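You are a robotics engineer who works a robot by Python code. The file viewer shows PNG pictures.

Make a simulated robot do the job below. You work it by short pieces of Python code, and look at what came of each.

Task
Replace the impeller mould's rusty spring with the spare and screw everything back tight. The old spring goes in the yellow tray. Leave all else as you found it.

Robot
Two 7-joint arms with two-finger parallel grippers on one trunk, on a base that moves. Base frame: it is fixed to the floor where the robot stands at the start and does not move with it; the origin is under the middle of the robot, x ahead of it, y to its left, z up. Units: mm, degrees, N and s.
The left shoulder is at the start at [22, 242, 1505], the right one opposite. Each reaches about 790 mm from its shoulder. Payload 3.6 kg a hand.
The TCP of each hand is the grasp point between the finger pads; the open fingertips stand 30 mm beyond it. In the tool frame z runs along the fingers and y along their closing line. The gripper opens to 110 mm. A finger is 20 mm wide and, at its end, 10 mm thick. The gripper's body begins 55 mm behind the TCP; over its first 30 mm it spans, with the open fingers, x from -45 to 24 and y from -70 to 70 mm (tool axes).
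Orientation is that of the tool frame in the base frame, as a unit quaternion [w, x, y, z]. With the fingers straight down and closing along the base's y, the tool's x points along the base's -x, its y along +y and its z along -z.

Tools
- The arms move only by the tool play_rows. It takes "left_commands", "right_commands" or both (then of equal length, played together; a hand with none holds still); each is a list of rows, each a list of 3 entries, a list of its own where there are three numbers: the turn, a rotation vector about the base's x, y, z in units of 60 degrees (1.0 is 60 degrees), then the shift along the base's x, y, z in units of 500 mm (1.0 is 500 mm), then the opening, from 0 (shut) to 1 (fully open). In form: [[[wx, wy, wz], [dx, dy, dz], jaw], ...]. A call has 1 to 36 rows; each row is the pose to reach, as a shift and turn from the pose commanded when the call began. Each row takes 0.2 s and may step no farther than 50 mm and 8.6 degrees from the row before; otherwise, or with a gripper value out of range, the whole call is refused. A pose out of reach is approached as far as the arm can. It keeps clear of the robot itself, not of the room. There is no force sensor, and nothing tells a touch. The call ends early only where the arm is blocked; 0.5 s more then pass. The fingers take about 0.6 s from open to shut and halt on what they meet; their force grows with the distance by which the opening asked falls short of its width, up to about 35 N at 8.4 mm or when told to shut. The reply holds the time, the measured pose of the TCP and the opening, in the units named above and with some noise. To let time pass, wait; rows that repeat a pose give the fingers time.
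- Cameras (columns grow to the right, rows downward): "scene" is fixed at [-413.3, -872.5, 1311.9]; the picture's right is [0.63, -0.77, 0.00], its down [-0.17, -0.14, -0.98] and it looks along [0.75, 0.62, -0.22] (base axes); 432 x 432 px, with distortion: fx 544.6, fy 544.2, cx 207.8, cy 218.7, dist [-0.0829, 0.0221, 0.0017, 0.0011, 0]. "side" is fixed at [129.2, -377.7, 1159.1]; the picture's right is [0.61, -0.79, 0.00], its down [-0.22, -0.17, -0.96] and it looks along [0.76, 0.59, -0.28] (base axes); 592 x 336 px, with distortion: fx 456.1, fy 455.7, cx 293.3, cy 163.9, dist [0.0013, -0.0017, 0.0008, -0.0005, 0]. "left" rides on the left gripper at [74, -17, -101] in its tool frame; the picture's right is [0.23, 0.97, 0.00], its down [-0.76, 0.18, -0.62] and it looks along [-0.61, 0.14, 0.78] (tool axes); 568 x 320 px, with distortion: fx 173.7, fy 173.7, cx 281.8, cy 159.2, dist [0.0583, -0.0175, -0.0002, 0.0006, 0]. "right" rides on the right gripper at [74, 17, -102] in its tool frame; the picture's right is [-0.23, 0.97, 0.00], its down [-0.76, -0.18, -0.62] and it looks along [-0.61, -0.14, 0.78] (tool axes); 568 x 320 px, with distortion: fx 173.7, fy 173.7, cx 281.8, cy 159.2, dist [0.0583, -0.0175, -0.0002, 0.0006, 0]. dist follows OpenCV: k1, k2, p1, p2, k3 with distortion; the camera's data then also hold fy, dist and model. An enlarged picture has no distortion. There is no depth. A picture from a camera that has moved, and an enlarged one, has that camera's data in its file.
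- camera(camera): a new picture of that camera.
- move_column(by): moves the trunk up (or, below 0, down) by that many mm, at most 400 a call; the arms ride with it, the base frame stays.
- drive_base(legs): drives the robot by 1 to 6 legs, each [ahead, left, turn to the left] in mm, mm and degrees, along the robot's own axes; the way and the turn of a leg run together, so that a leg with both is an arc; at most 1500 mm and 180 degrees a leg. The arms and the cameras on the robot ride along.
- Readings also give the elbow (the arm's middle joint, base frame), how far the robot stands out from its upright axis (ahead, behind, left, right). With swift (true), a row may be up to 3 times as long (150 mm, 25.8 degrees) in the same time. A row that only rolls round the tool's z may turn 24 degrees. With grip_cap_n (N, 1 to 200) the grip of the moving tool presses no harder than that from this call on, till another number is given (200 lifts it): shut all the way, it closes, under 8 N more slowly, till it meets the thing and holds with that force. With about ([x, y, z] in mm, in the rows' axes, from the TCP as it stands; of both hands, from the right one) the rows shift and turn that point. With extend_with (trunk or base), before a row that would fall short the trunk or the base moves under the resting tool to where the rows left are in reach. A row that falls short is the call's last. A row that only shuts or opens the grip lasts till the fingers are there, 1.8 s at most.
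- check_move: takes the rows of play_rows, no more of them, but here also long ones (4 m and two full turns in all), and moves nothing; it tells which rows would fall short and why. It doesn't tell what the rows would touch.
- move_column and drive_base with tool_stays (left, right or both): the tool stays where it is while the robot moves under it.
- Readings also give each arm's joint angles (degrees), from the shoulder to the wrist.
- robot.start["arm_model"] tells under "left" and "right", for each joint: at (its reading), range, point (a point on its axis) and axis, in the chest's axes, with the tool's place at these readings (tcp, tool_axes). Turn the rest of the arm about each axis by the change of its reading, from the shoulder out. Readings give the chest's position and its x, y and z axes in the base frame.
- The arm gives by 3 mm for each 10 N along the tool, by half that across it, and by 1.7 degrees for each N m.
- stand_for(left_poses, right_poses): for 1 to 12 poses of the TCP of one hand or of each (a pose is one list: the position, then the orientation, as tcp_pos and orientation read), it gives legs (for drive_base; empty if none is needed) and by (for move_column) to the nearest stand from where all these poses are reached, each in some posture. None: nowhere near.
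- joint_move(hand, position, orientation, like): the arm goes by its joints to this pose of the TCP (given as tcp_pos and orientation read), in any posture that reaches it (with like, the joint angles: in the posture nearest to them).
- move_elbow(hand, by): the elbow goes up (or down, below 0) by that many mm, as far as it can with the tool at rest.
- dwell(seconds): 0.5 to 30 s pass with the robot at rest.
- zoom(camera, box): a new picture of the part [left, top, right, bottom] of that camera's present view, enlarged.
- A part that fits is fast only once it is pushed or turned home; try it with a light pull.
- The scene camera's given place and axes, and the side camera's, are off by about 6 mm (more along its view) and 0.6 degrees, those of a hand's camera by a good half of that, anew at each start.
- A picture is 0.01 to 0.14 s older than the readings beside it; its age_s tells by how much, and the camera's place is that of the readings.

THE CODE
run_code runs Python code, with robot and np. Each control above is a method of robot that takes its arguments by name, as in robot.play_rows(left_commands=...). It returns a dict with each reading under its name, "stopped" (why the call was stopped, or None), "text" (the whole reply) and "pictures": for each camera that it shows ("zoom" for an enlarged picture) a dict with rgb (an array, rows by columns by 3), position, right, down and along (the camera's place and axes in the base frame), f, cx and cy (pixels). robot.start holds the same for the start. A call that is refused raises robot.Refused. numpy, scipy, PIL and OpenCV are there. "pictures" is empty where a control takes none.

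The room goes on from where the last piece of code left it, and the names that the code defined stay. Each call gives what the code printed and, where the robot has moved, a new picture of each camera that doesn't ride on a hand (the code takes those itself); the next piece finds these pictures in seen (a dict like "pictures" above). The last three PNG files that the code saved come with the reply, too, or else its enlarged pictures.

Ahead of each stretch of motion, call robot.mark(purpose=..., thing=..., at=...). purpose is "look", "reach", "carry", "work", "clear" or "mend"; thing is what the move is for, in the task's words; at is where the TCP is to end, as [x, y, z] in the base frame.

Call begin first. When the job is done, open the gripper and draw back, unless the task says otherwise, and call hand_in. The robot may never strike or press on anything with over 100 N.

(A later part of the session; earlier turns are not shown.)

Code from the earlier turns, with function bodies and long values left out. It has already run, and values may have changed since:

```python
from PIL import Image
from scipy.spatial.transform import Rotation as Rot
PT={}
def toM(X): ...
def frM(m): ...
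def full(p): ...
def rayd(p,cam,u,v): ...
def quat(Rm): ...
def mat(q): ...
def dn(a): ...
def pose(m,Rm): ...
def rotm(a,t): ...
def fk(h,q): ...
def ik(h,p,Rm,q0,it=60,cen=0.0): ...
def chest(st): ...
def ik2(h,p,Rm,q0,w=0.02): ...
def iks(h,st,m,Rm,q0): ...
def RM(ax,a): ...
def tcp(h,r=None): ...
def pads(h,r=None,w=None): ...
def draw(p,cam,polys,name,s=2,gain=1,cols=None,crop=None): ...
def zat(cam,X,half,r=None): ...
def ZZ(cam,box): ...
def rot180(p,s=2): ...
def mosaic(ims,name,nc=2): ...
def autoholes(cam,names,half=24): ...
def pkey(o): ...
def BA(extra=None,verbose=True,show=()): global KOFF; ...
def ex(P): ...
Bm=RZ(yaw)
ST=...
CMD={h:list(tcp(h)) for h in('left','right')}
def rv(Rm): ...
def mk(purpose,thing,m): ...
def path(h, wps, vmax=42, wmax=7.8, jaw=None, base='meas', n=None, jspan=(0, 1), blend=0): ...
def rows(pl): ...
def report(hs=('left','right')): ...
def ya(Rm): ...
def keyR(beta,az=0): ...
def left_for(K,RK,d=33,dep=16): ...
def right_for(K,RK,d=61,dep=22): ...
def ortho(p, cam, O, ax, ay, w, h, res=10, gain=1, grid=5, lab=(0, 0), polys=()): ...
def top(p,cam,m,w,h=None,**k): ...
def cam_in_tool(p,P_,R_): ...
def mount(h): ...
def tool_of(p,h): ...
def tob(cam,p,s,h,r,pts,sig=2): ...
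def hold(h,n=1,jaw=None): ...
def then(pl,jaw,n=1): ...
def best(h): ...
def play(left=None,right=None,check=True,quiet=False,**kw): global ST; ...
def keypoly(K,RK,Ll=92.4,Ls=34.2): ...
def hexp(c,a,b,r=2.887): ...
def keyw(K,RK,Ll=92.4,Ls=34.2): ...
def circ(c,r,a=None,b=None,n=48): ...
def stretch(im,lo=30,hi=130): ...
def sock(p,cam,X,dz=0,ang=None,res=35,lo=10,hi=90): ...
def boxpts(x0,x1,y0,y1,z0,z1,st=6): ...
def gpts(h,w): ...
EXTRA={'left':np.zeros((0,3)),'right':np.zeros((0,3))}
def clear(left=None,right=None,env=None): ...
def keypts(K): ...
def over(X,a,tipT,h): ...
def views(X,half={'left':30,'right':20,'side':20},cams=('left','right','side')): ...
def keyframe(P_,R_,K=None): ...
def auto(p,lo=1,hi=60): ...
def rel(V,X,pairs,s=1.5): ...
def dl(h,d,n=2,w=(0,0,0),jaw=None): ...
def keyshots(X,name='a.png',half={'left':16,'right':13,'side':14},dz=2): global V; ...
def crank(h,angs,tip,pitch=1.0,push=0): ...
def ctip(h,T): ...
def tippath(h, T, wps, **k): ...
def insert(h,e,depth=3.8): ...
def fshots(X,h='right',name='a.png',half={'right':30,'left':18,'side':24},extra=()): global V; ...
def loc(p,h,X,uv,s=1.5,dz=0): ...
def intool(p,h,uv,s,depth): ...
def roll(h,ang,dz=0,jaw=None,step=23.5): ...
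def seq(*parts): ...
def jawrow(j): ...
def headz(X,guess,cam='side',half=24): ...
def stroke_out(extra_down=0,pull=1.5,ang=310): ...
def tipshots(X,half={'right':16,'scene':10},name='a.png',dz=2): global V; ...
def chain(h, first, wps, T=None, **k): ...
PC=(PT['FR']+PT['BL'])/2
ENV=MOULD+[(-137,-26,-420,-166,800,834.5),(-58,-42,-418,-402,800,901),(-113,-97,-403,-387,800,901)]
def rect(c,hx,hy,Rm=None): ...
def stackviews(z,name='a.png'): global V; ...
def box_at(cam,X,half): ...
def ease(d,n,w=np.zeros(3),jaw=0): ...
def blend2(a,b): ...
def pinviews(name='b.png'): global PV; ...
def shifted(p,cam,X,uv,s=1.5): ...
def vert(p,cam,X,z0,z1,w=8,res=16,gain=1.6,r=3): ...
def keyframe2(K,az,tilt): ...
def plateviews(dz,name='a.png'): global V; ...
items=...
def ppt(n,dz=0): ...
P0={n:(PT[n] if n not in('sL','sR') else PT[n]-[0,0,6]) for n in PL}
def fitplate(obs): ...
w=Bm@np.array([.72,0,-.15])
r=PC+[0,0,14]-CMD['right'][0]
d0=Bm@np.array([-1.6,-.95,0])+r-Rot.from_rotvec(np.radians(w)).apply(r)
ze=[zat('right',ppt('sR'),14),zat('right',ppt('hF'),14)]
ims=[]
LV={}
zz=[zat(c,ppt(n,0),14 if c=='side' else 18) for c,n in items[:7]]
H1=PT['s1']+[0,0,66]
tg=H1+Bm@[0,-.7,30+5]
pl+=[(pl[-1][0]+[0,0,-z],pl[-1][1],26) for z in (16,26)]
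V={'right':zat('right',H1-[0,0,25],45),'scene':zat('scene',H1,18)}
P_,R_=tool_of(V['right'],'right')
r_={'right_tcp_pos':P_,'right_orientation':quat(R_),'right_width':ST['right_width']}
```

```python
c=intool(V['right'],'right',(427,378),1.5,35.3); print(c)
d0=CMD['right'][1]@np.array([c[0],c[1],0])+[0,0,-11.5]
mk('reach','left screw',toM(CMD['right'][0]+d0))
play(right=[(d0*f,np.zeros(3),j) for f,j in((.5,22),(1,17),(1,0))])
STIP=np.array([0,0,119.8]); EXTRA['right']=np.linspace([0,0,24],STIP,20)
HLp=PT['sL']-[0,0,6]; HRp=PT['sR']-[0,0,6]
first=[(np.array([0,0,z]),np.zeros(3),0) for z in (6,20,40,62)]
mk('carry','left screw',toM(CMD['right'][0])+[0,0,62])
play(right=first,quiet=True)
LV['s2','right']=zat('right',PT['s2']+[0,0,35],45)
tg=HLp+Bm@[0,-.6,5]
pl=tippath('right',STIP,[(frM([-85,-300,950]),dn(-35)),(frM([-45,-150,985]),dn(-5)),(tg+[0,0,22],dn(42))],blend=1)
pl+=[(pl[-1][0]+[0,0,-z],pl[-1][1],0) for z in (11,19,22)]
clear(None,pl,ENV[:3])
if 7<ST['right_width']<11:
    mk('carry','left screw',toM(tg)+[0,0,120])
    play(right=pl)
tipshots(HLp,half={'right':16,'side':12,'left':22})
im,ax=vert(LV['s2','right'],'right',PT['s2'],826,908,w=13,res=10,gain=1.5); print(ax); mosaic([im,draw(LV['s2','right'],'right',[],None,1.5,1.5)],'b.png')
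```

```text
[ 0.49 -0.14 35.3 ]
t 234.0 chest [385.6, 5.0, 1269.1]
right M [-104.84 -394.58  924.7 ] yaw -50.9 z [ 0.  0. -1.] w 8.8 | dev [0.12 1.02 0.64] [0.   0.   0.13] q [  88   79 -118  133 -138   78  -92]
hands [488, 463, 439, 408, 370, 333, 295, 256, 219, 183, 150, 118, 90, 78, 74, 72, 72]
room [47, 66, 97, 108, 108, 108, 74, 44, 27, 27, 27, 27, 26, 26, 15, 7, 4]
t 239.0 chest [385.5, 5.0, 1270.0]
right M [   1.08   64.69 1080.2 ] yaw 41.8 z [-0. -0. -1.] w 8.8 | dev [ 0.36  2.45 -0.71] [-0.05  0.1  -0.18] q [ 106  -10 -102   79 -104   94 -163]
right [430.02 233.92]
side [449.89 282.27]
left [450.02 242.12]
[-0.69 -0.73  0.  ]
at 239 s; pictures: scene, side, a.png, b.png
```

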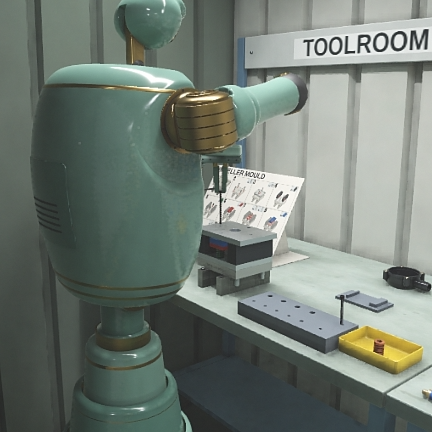

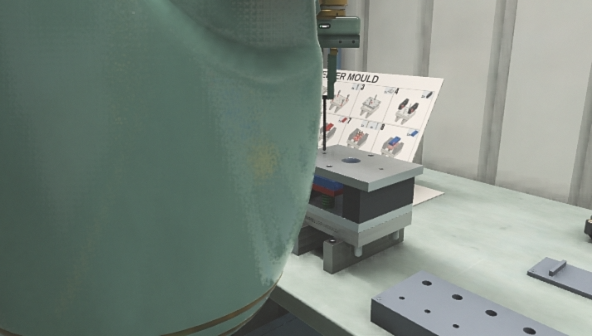

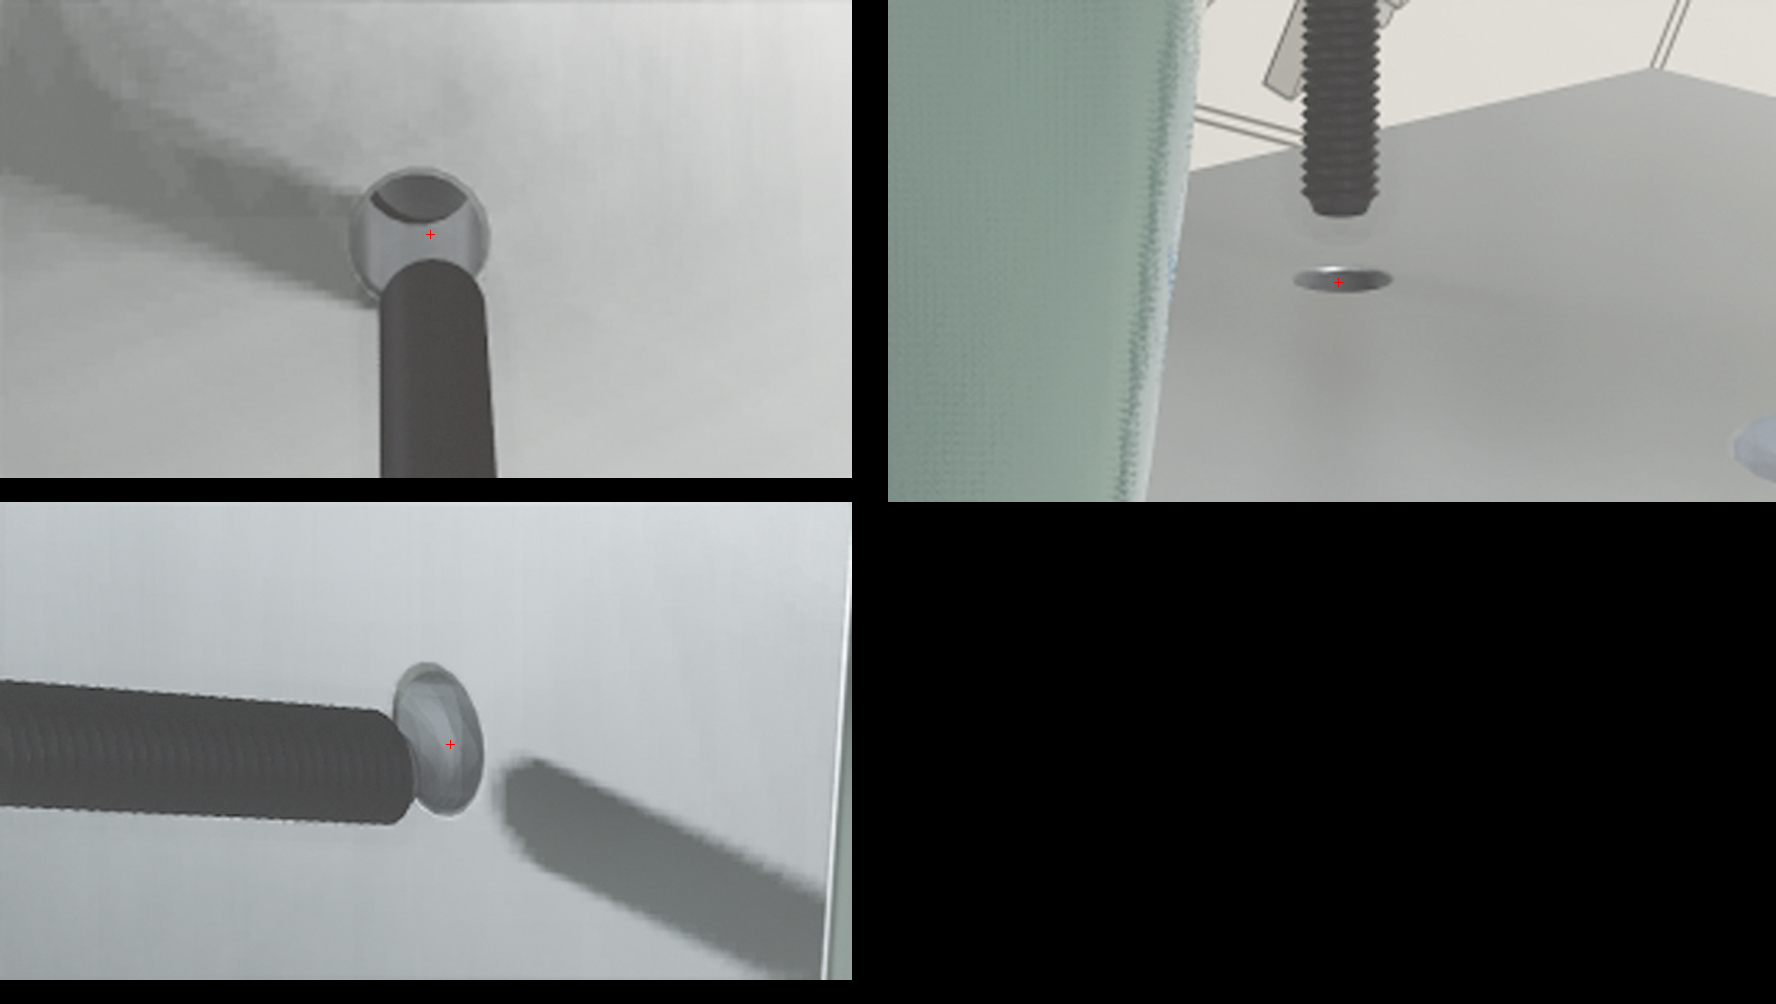

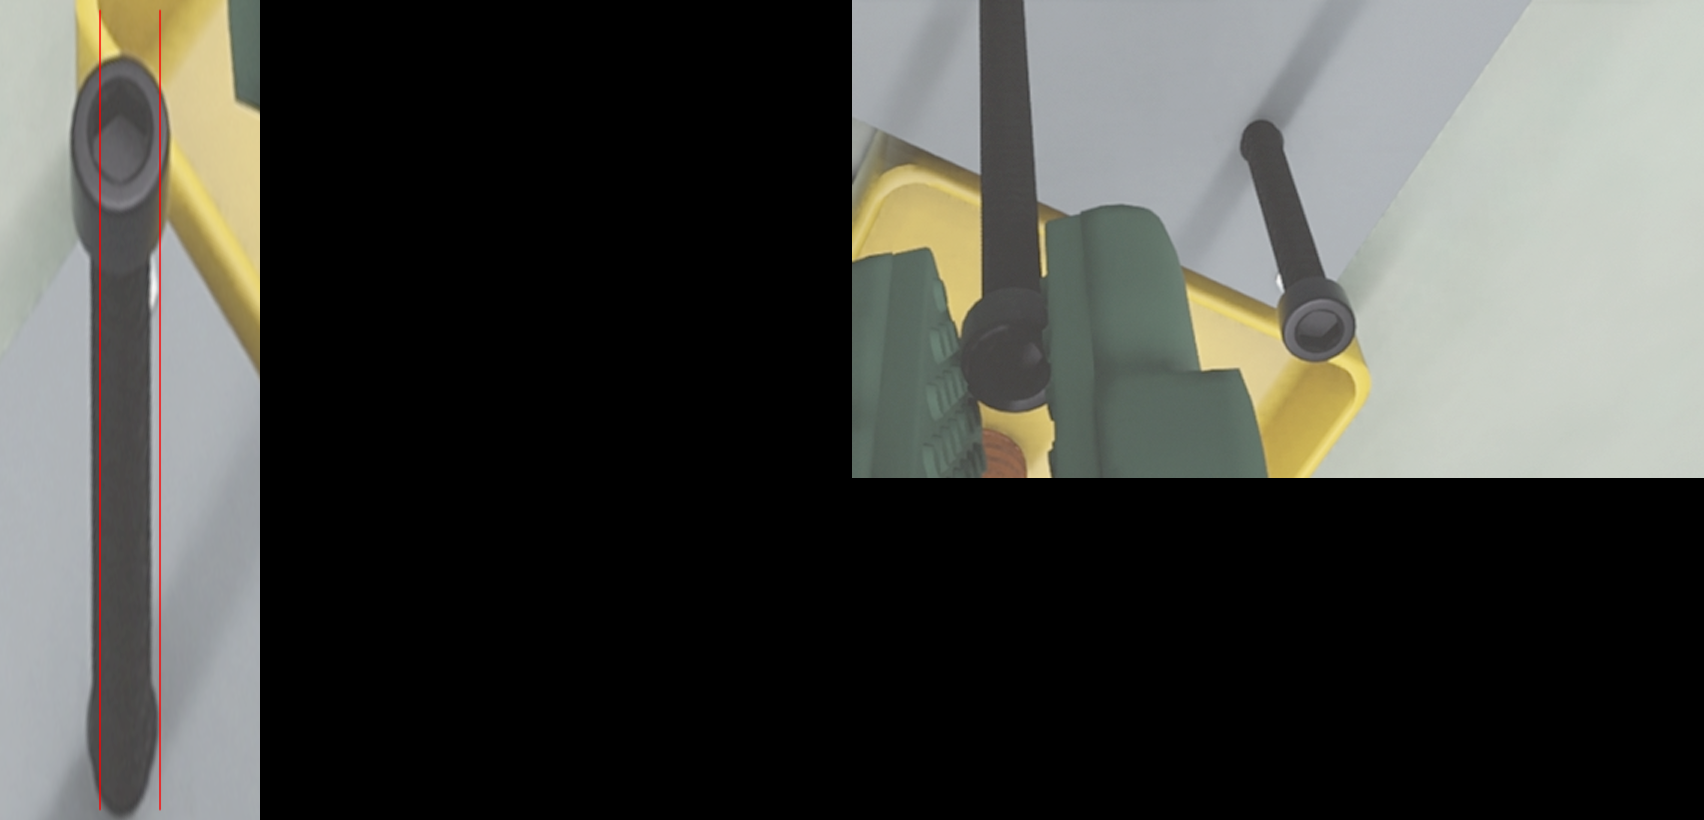

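```python
T,res=rel(V,HLp,{'right':((419,237),(432,311)),'side':((455,279),(452,197)),'left':((438,237),(383,265))}); e=Bm.T@(T-HLp); print(e,res)
ht=e[2]-1.2; d0=Bm@np.array([-e[0],-e[1],0])*.95
mk('carry','left screw',toM(CMD['right'][0])-[0,0,ht+84])
play(right=[(d0+[0,0,-z],np.zeros(3),0) for z in [.5,3,7,12,ht+13,ht+17,ht+28,ht+42]])
def shank(X,depth,name='a.png'):
    global V
    V={'side':zat('side',X+[0,0,45-depth/2],max(20,62-depth*.6)),'left':zat('left',X+[0,0,45-depth/2],max(30,75-depth*.6))}
    ims=[vert(V[c],c,X,X[2]-8,X[2]+104-depth,w=12,res=12,gain=1.4)[0] for c in V]
    mosaic(ims+[draw(zat('right',X+[0,0,90-depth],35),'right',[],None,1.2,1.6)],name,3)
shank(HLp,42)
```

```text
[1.37 1.64 5.93] [0.15, 0.18, 0.09]
t 240.9 chest [385.3, 6.4, 1269.0]
right M [  -0.09   61.48 1031.8 ] yaw 41.8 z [-0.  0. -1.] w 8.8 | dev [ 0.49  0.79 -2.38] [ 0.05  0.15 -0.18] q [ 100  -10 -104   80 -109   91 -160]
at 241 s; pictures: scene, side
```

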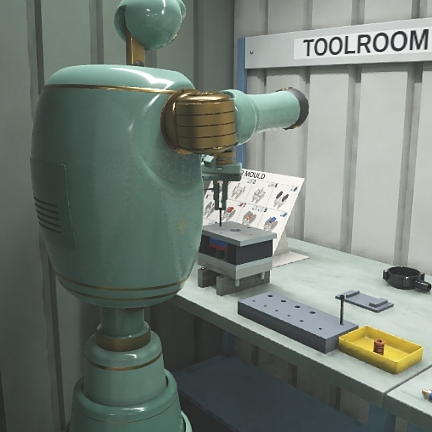

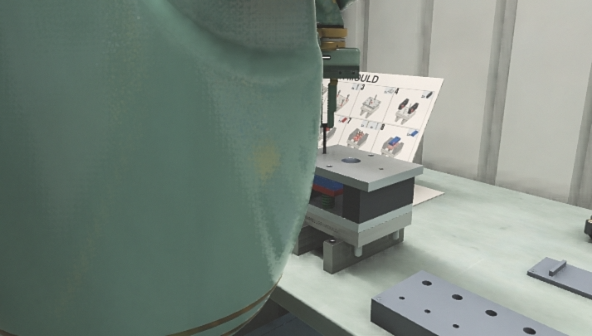

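```python
shank(HLp,42,'c.png')
import os; print(os.getcwd(),Image.open('c.png').size)
```

```text
/workdir/runs/start0 (2046, 840)
at 241 s; pictures: none, as the robot has not moved
```

```python
def hcat(ims,name):
    H=max(i.shape[0] for i in ims); im=Image.fromarray(np.hstack([np.pad(i,((0,H-i.shape[0]),(0,4),(0,0))) for i in ims]))
    if im.width>1900: im=im.resize((1900,int(im.height*1900/im.width)))
    im.save(name)
def shank(X,depth,name='a.png'):
    global V
    V={'side':zat('side',X+[0,0,45-depth/2],max(20,62-depth*.6)),'left':zat('left',X+[0,0,45-depth/2],max(30,75-depth*.6))}
    ims=[vert(V[c],c,X,X[2]-8,X[2]+104-depth,w=12,res=12,gain=1.4)[0] for c in V]
    hcat(ims+[draw(zat('right',X+[0,0,90-depth],35),'right',[],None,1.2,1.6)],name)
shank(HLp,42)
```

```text
at 241 s; pictures: a.png
```

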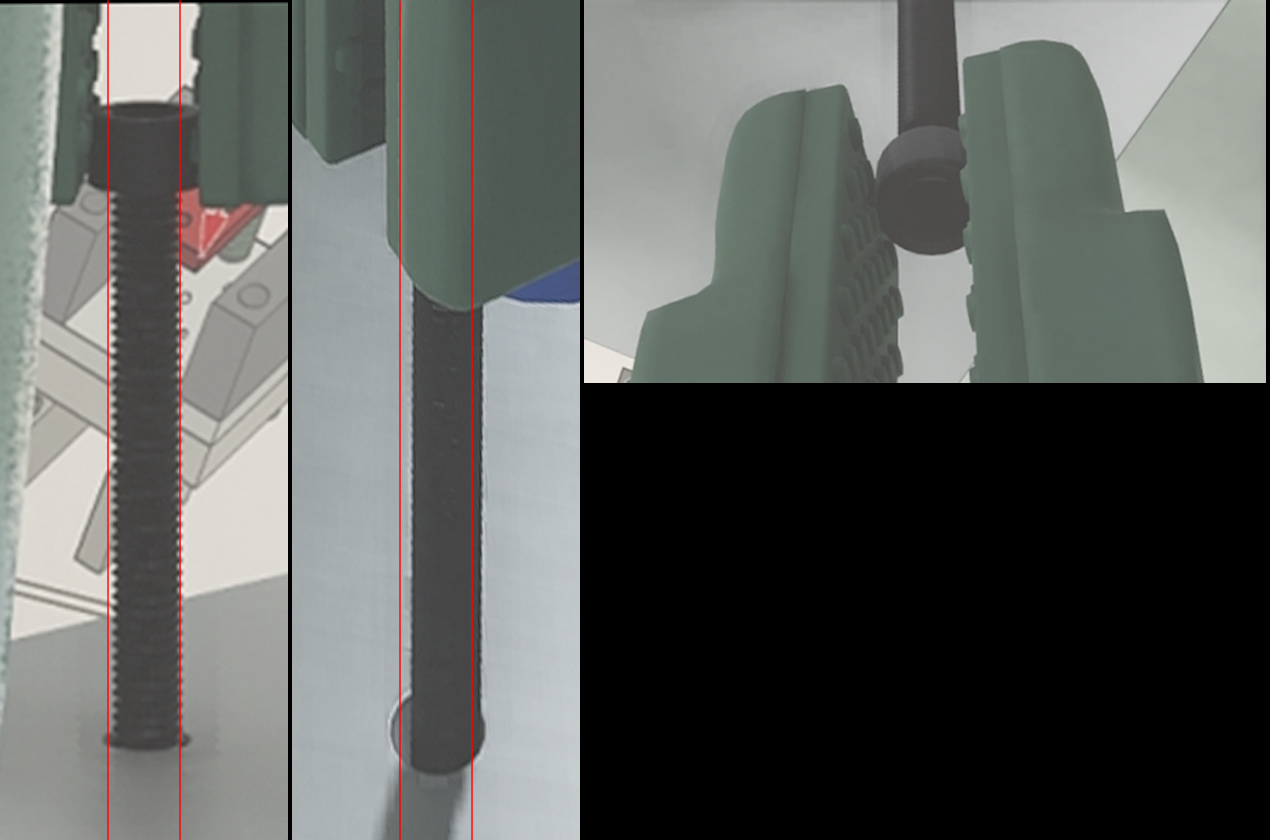

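```python
d0=Bm@np.array([.75,.75,0])
play(right=[(d0+[0,0,-z],np.zeros(3),0) for z in [5,15,22,26,33,37,40,42.3]])
h0,_=headz(PT['sL'],5); print('head',h0)
fshots(PT['sL']+[0,0,h0],half={'right':30,'side':24,'left':30})
```

```text
t 242.8 chest [385.0, 6.2, 1269.0]
right M [ -0.7   62.48 991.4 ] yaw 41.8 z [-0. -0. -1.] w 8.8 | dev [-0.87  1.04 -0.48] [-0.05  0.1  -0.18] q [  96  -11 -107   77 -110   87 -160]
head 6.24999999999989
tcp by picture - X [-0.35 -0.98 25.95] yaw 41.78
at 243 s; pictures: scene, side, a.png
```

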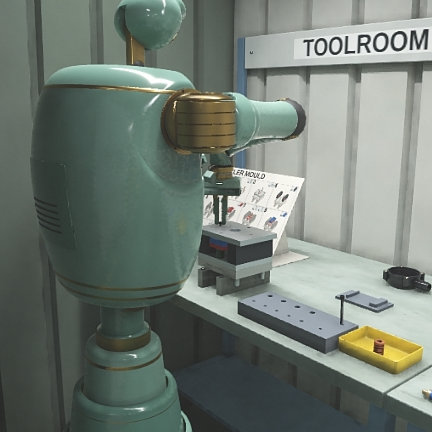

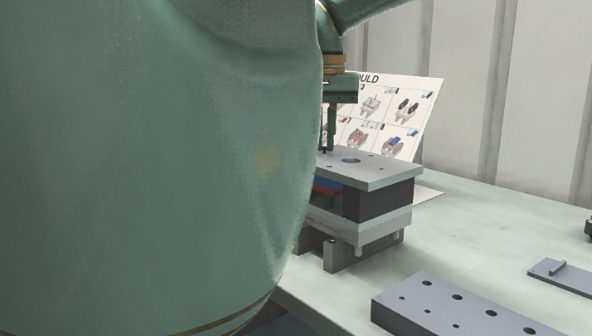

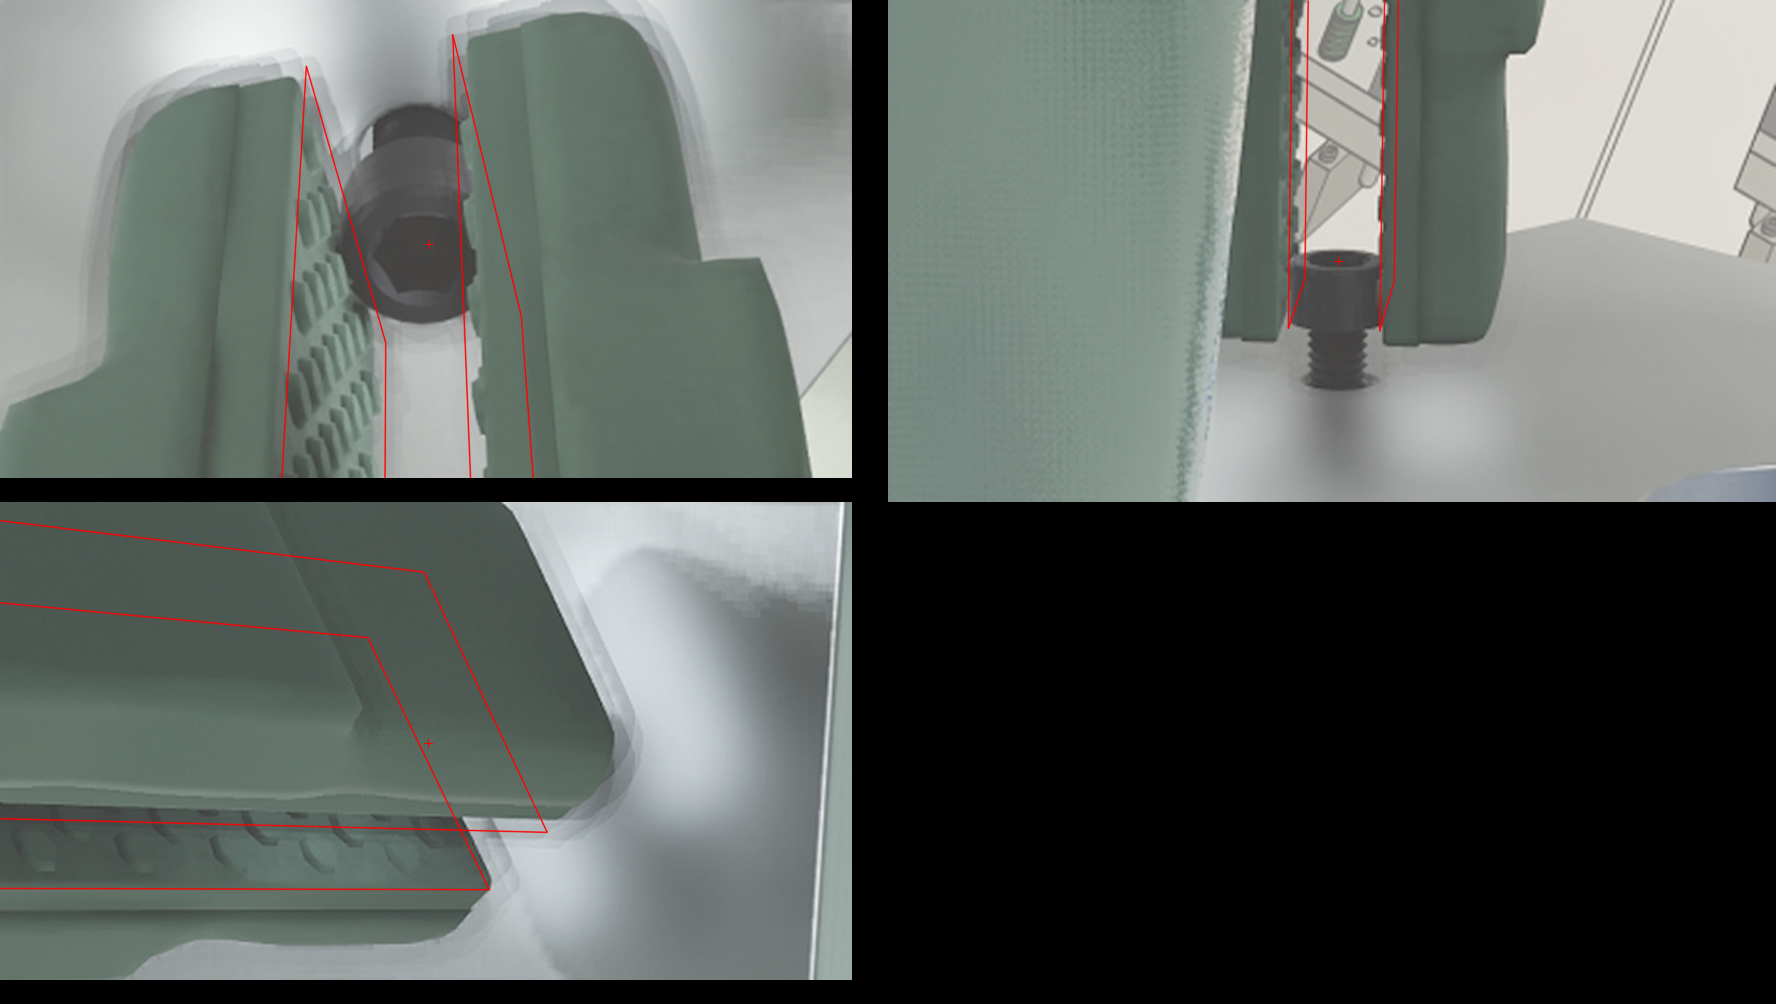

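```python
def stroke_in(ang=335,push=.4,up=None,close=True):
    up=push if up is None else up
    parts=[jawrow(0)] if close else []
    return seq(*parts,roll('right',-ang,dz=-(ang/360+push),jaw=0),jawrow(17),roll('right',ang,dz=up,jaw=17))
mk('work','left screw',toM(CMD['right'][0]))
ok=play(right=stroke_in(push=0,up=2.0,close=False))
h1,_=headz(PT['sL'],5); HL=[h0,h1]; print('head',h1)
fshots(PT['sL']+[0,0,h1],half={'right':30,'side':24})
```

```text
t 249.6 chest [385.1, 7.0, 1269.7]
right M [  0.    62.52 992.8 ] yaw 42.1 z [-0.    0.01 -1.  ] w 16.7 | dev [-0.17  1.08 -0.15] [0.31 0.16 0.07] q [ 101  -13 -113   77 -101   80 -158]
head 4.14999999999986
tcp by picture - X [-0.1   1.03 27.67] yaw 42.10
at 250 s; pictures: scene, side, a.png
```

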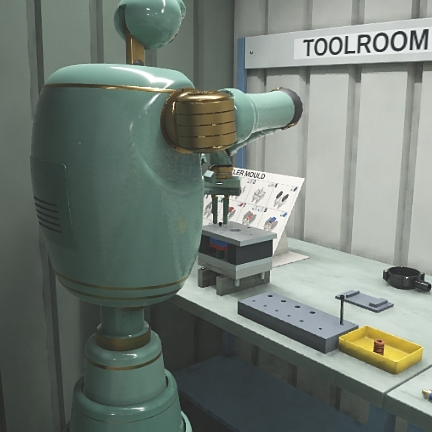

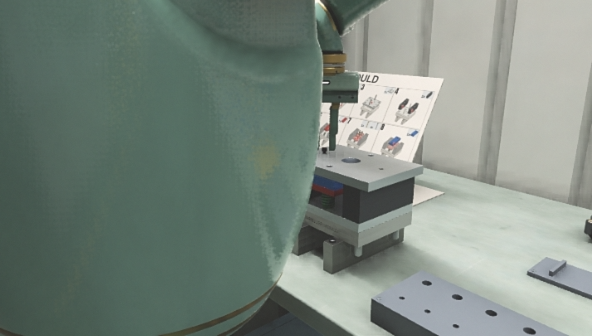

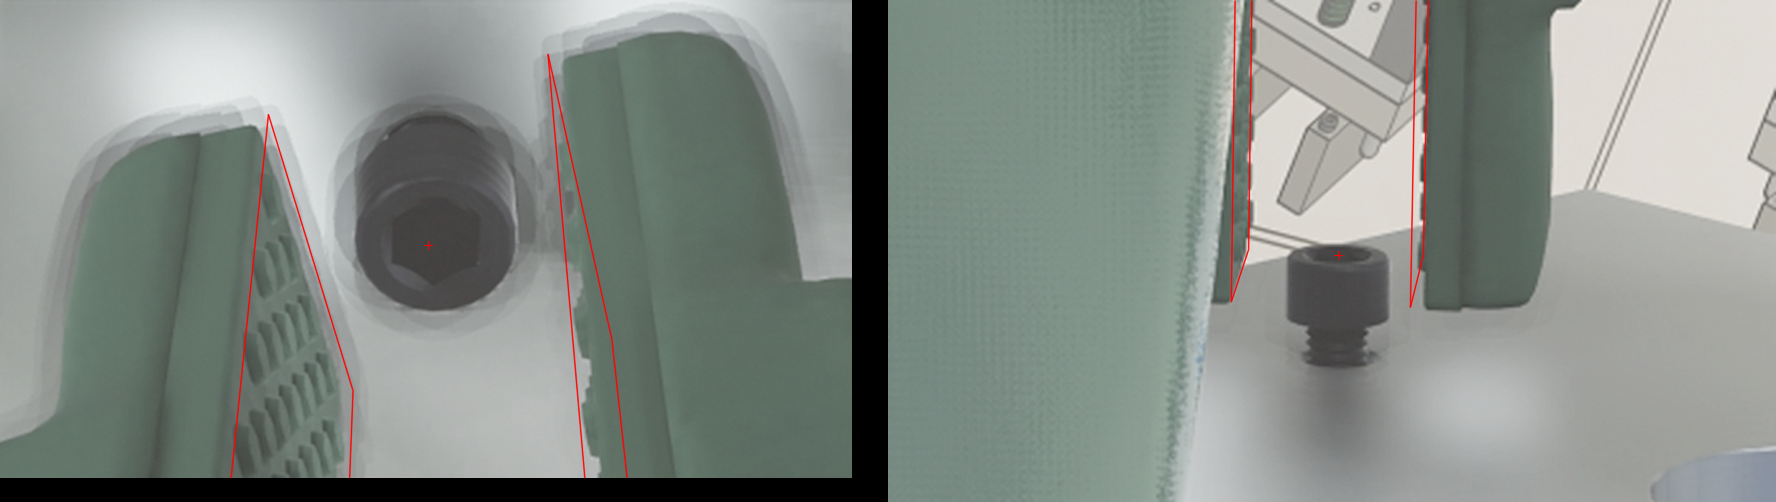

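```python
for k in range(3):
    pl=stroke_in()
    if k==0: pl=seq([(np.array([0,0,-2.6]),np.zeros(3),14)],pl)
    ok=play(right=pl,quiet=True)
    h1,z=headz(PT['sL'],HL[-1]-1); HL.append(h1); print(ok,ST['time'],'head',round(h1,2),Bm.T@(tcp('right')[0]-CMD['right'][0]))
    if not ok or not .6<HL[-2]-HL[-1]<1.3: break
fshots(PT['sL']+[0,0,HL[-1]],half={'right':30,'side':24})
```

```text
True 256.8 head 3.4 [ 0.47 -0.01  0.28]
True 264.3 head 2.5 [-0.3   2.69 -0.59]
True 271.6 head 1.5 [-0.74  1.37  0.14]
tcp by picture - X [-0.08 -0.17 25.27] yaw 42.41
at 272 s; pictures: scene, side, a.png
```

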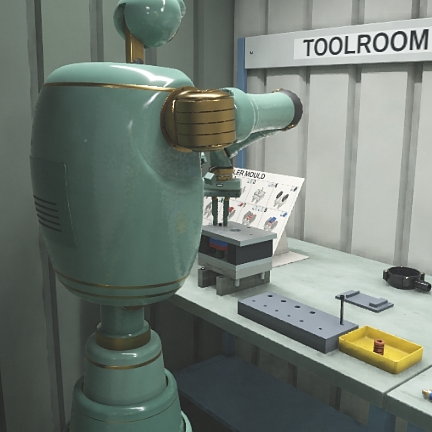

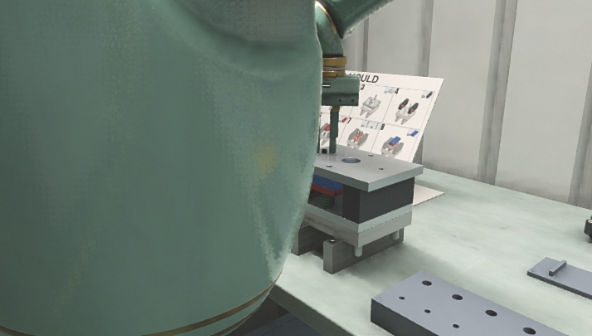

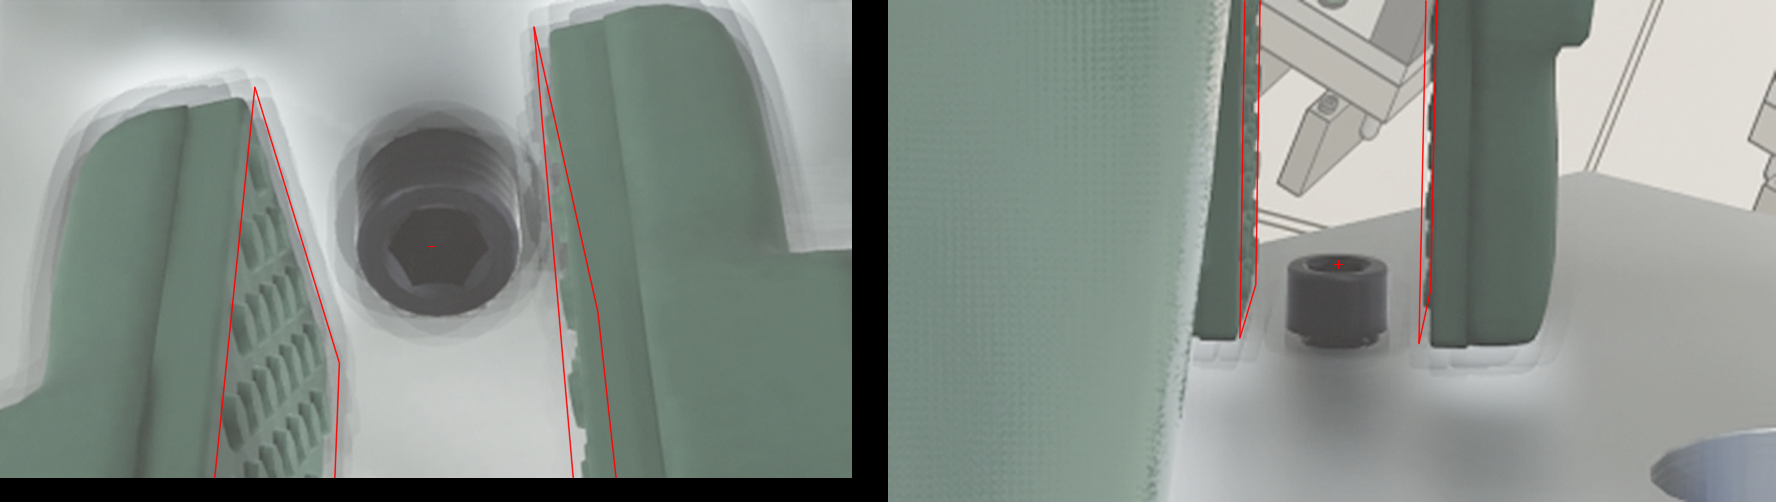

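```python
ok=play(right=seq([(np.array([0,0,.8]),np.zeros(3),14)],jawrow(0),roll('right',-335,dz=-.93,jaw=0),jawrow(24)))
EXTRA['right']=np.zeros((0,3))
H2=PT['s2']+[0,0,66]; lean=Bm@np.array([-.73,.69,0])
tg=H2+lean*1.5+Bm@[0,-.7,30+5]
first=[(np.array([0,0,z]),np.zeros(3),24) for z in (8,20)]
pl=chain('right',first,[(frM([0,40,1018]),dn(-283)),(frM([-20,-170,1010]),dn(-215)),(tg+[0,0,26],dn(-133))],blend=1,jaw=28)
pl+=[(pl[-1][0]+[0,0,-z],pl[-1][1],28) for z in (16,26)]
clear(None,pl,ENV[:3])
if ok:
    mk('reach','right screw',toM(tg))
    play(right=pl)
h1,z=headz(PT['sL'],.4); print('left head',h1)
V={'right':zat('right',H2-[0,0,25],45),'scene':zat('scene',H2,18)}
P_,R_=tool_of(V['right'],'right'); r_={'right_tcp_pos':P_,'right_orientation':quat(R_),'right_width':ST['right_width']}
mosaic([draw(V[c],c,pads('right',r_)+[np.array([PT['s2'],H2]),circ(H2,5),circ(PT['s2'],3.65)],None,1.5,1.6) for c in V],'a.png'); print(Bm.T@(P_-H2))
```

```text
t 275.8 chest [385.3, 5.8, 1269.6]
right M [ -0.46  61.81 988.  ] yaw 66.7 z [-0. -0. -1.] w 23.8 | dev [-0.63  0.37  0.57] [-0.23  0.1  -0.28] q [  77   -9  -87   77 -145  112  162]
hands [78, 76, 85, 107, 131, 152, 173, 193, 214, 236, 257, 277, 298, 320, 343, 368, 391, 412, 433, 456, 481, 505, 517, 523, 524, 524]
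room [8, 20, 25, 29, 30, 29, 28, 27, 26, 25, 28, 42, 61, 81, 102, 108, 108, 105, 83, 63, 47, 37, 33, 31, 15, 5]
t 281.4 chest [385.3, 5.5, 1269.5]
right M [ -50.95 -408.04  934.9 ] yaw -132.9 z [ 0. -0. -1.] w 28.0 | dev [-0.2   1.8  -0.65] [-0.1  -0.06  0.08] q [  94   74 -119  123 -129   77  -17]
left head 0.5499999999998746
[-1.83  2.55 35.04]
at 281 s; pictures: scene, side, a.png
```

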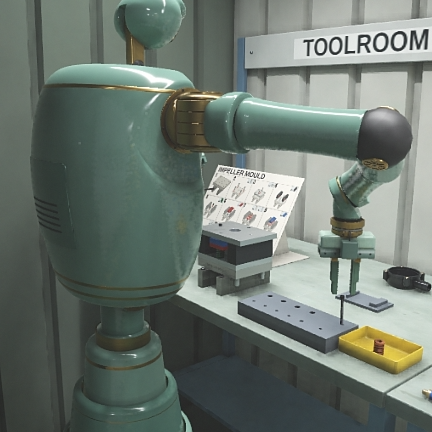

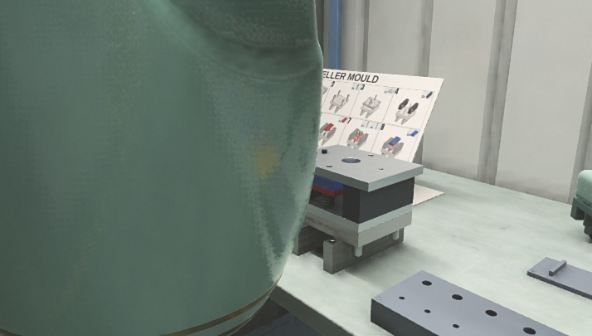

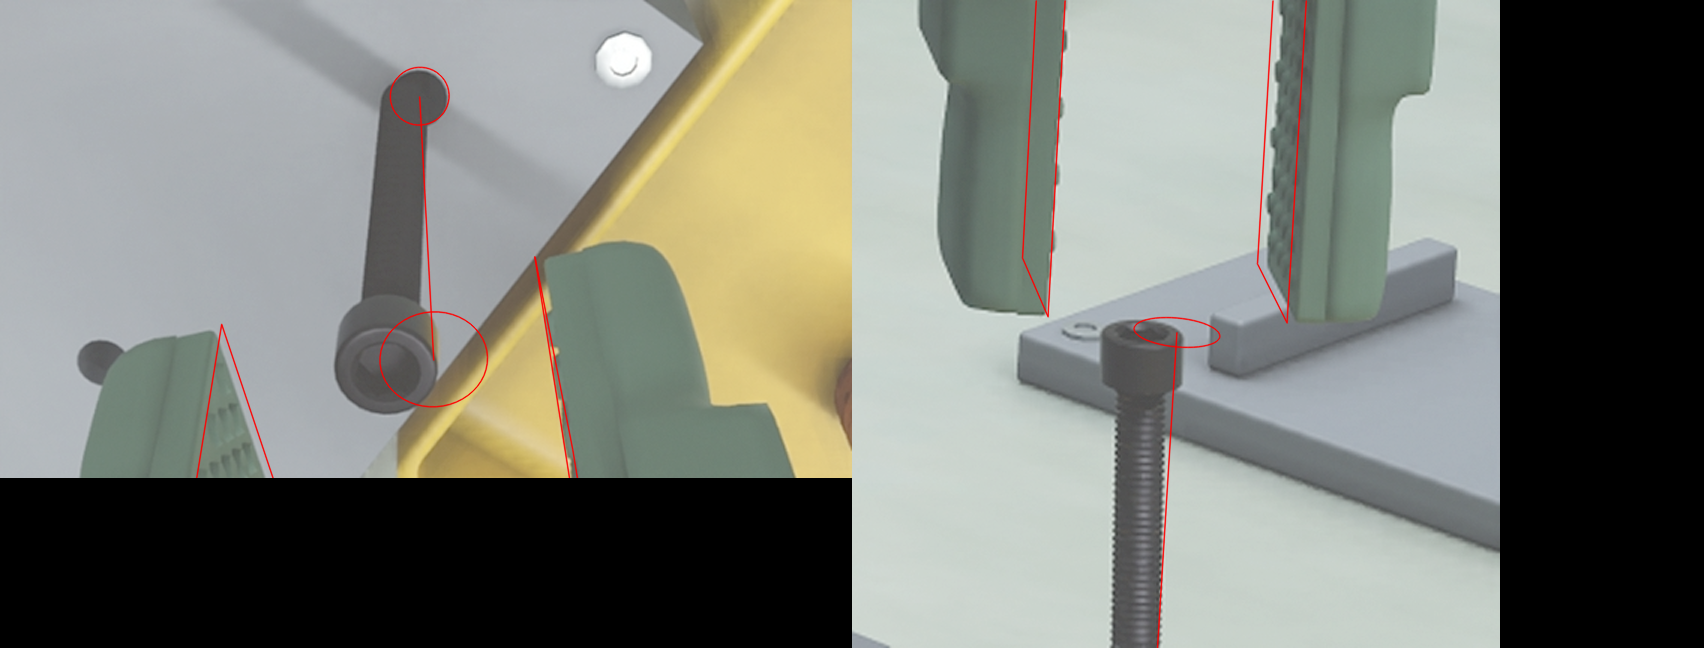

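```python
c=intool(V['right'],'right',(386,371),1.5,35.0); ch=intool(V['right'],'right',(419,98),1.5,101); print(c,ch)
d0=CMD['right'][1]@np.array([c[0],ch[1]-.8,0])+[0,0,-11.3]
mk('reach','right screw',toM(CMD['right'][0]+d0))
play(right=[(d0*f,np.zeros(3),j) for f,j in((.5,25),(1,21),(1,0))])
EXTRA['right']=np.linspace([0,0,24],STIP,20)
first=[(np.array([0,0,z]),np.zeros(3),0) for z in (6,20,42)]
tg=HRp+Bm@[-.5,-1.2,5]
pl=chain('right',first,[(frM([-48,-395,900]),dn(-118)),(frM([-30,-170,980]),dn(-20)),(tg+[0,0,22],dn(35))],T=STIP,blend=1)
pl+=[(pl[-1][0]+[0,0,-z],pl[-1][1],0) for z in (11,19,22)]
clear(None,pl,ENV[:2])
if 7<ST['right_width']<11:
    mk('carry','right screw',toM(tg)+[0,0,120])
    play(right=pl)
tipshots(HRp,half={'right':16,'side':12,'left':16})
shank(HRp,-5,'b.png')
```

```text
[-0.74 -1.62 35.  ] [ -0.88   2.56 101.  ]
t 282.7 chest [385.3, 5.5, 1269.5]
right M [ -48.51 -410.39  924.1 ] yaw -132.9 z [ 0. -0. -1.] w 8.6 | dev [ 1.45  1.2  -0.15] [-0.1  -0.06  0.08] q [  93   74 -120  121 -129   75  -16]
hands [526, 526, 524, 514, 497, 478, 457, 438, 418, 397, 378, 362, 349, 338, 330, 324, 314, 297, 283, 271, 254, 238, 222, 208, 196, 190, 189, 188, 188]
room [0, 0, 12, 27, 52, 68, 75, 82, 88, 94, 100, 107, 108, 108, 108, 108, 98, 82, 68, 55, 42, 32, 26, 25, 26, 26, 15, 7, 4]
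t 288.8 chest [385.4, 4.2, 1268.0]
right M [   1.48  -63.85 1082.8 ] yaw 35.0 z [ 0.  0. -1.] w 8.6 | dev [1.24 0.69 1.88] [ 0.15 -0.06 -0.02] q [ 112   12 -108  104 -101   86 -153]
right [430.1  242.26]
side [442.44 295.88]
left [469.1 245.8]
at 289 s; pictures: scene, side, a.png, b.png
```

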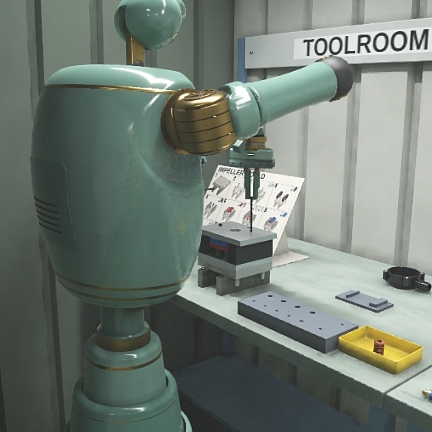

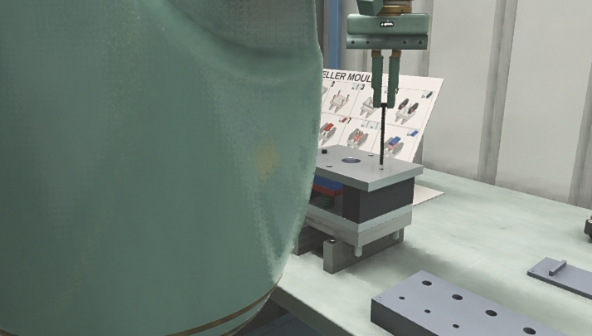

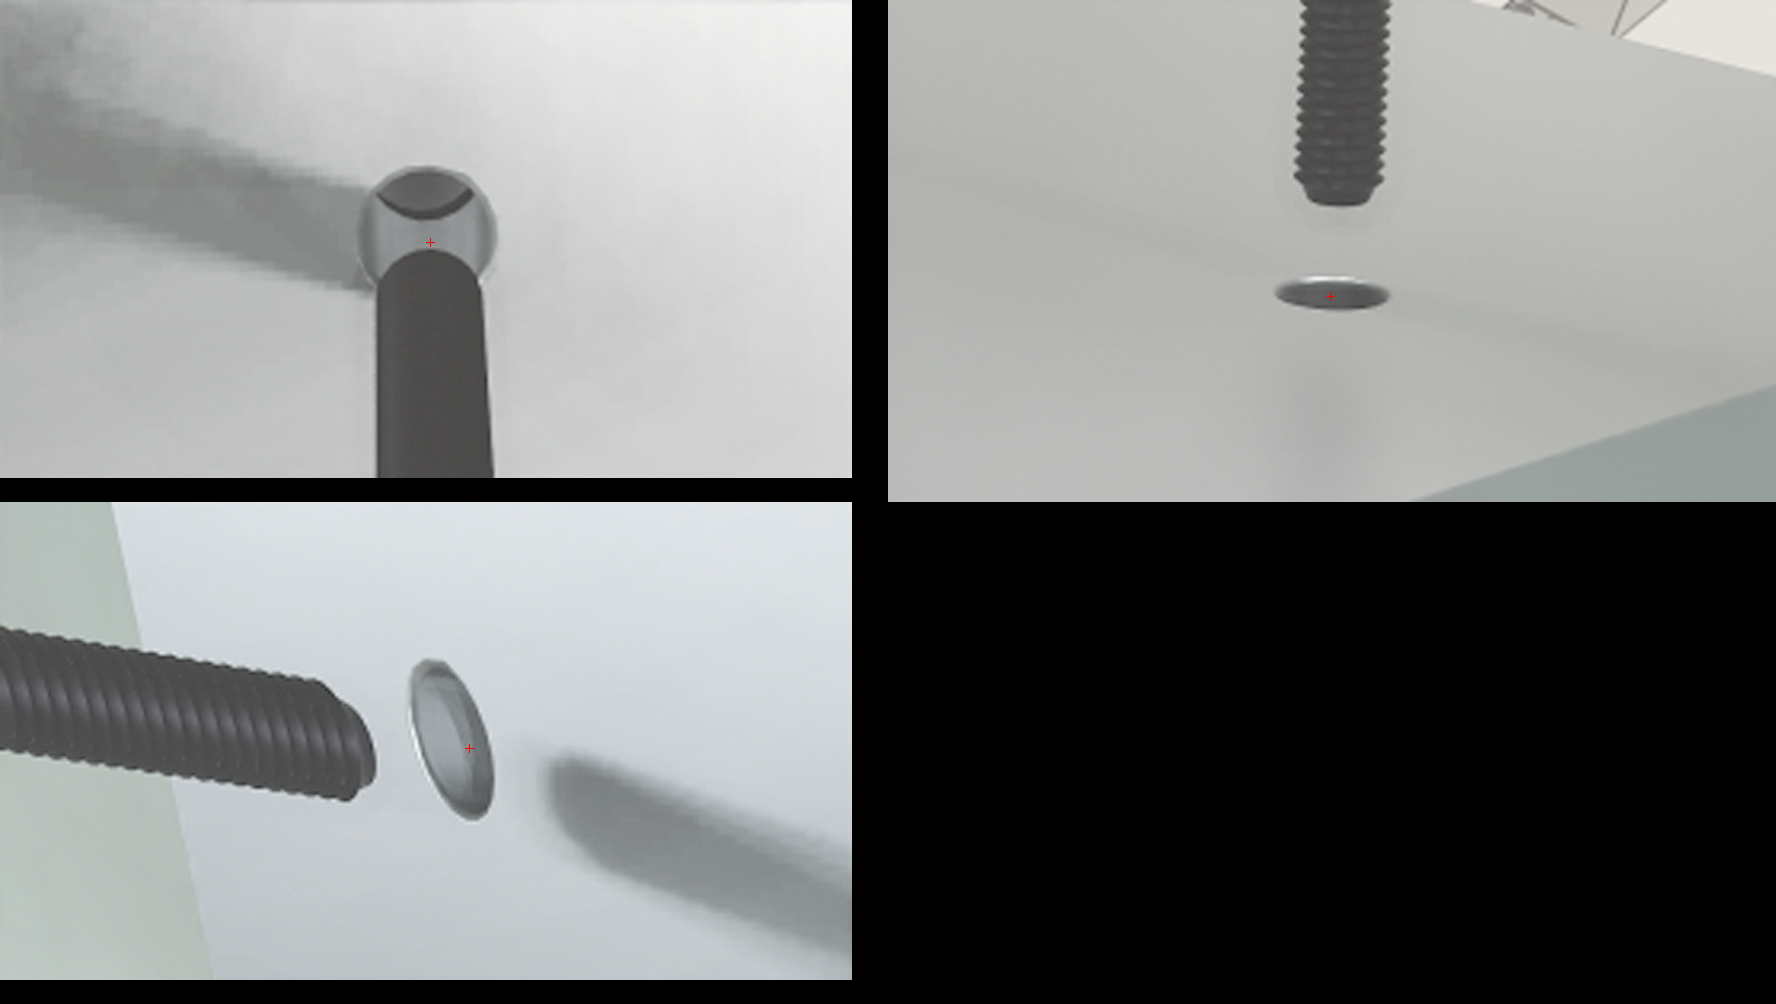

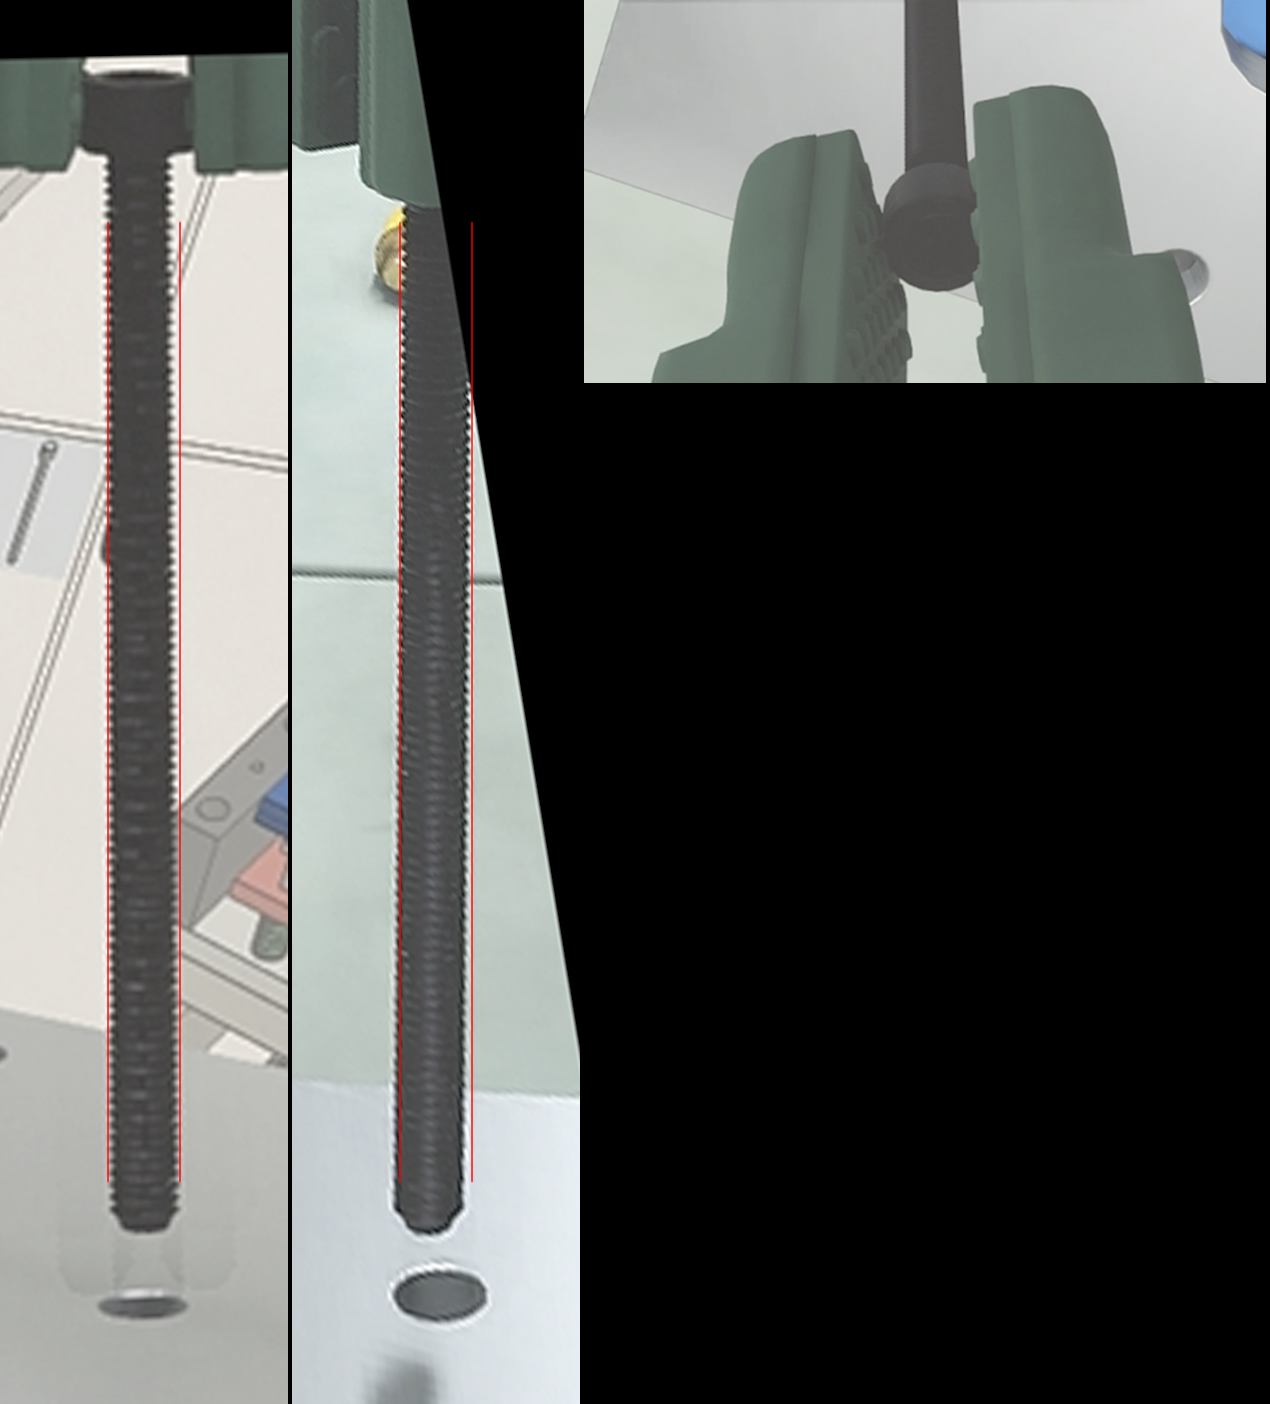

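```python
ht=6.7; d0=Bm@np.array([-.75,-.5,0])
mk('carry','right screw',toM(CMD['right'][0])-[0,0,ht+84])
play(right=[(d0+[0,0,-z],np.zeros(3),0) for z in [1,5,9,14,ht+13,ht+17,ht+28,ht+42]])
shank(HRp,42)
```

```text
t 290.9 chest [385.4, 4.3, 1268.0]
right M [  -0.22  -65.02 1031.9 ] yaw 35.0 z [-0.  0. -1.] w 8.6 | dev [ 0.29  0.02 -0.32] [ 0.11  0.05 -0.02] q [ 107   11 -112  104 -105   81 -149]
at 291 s; pictures: scene, side, a.png
```

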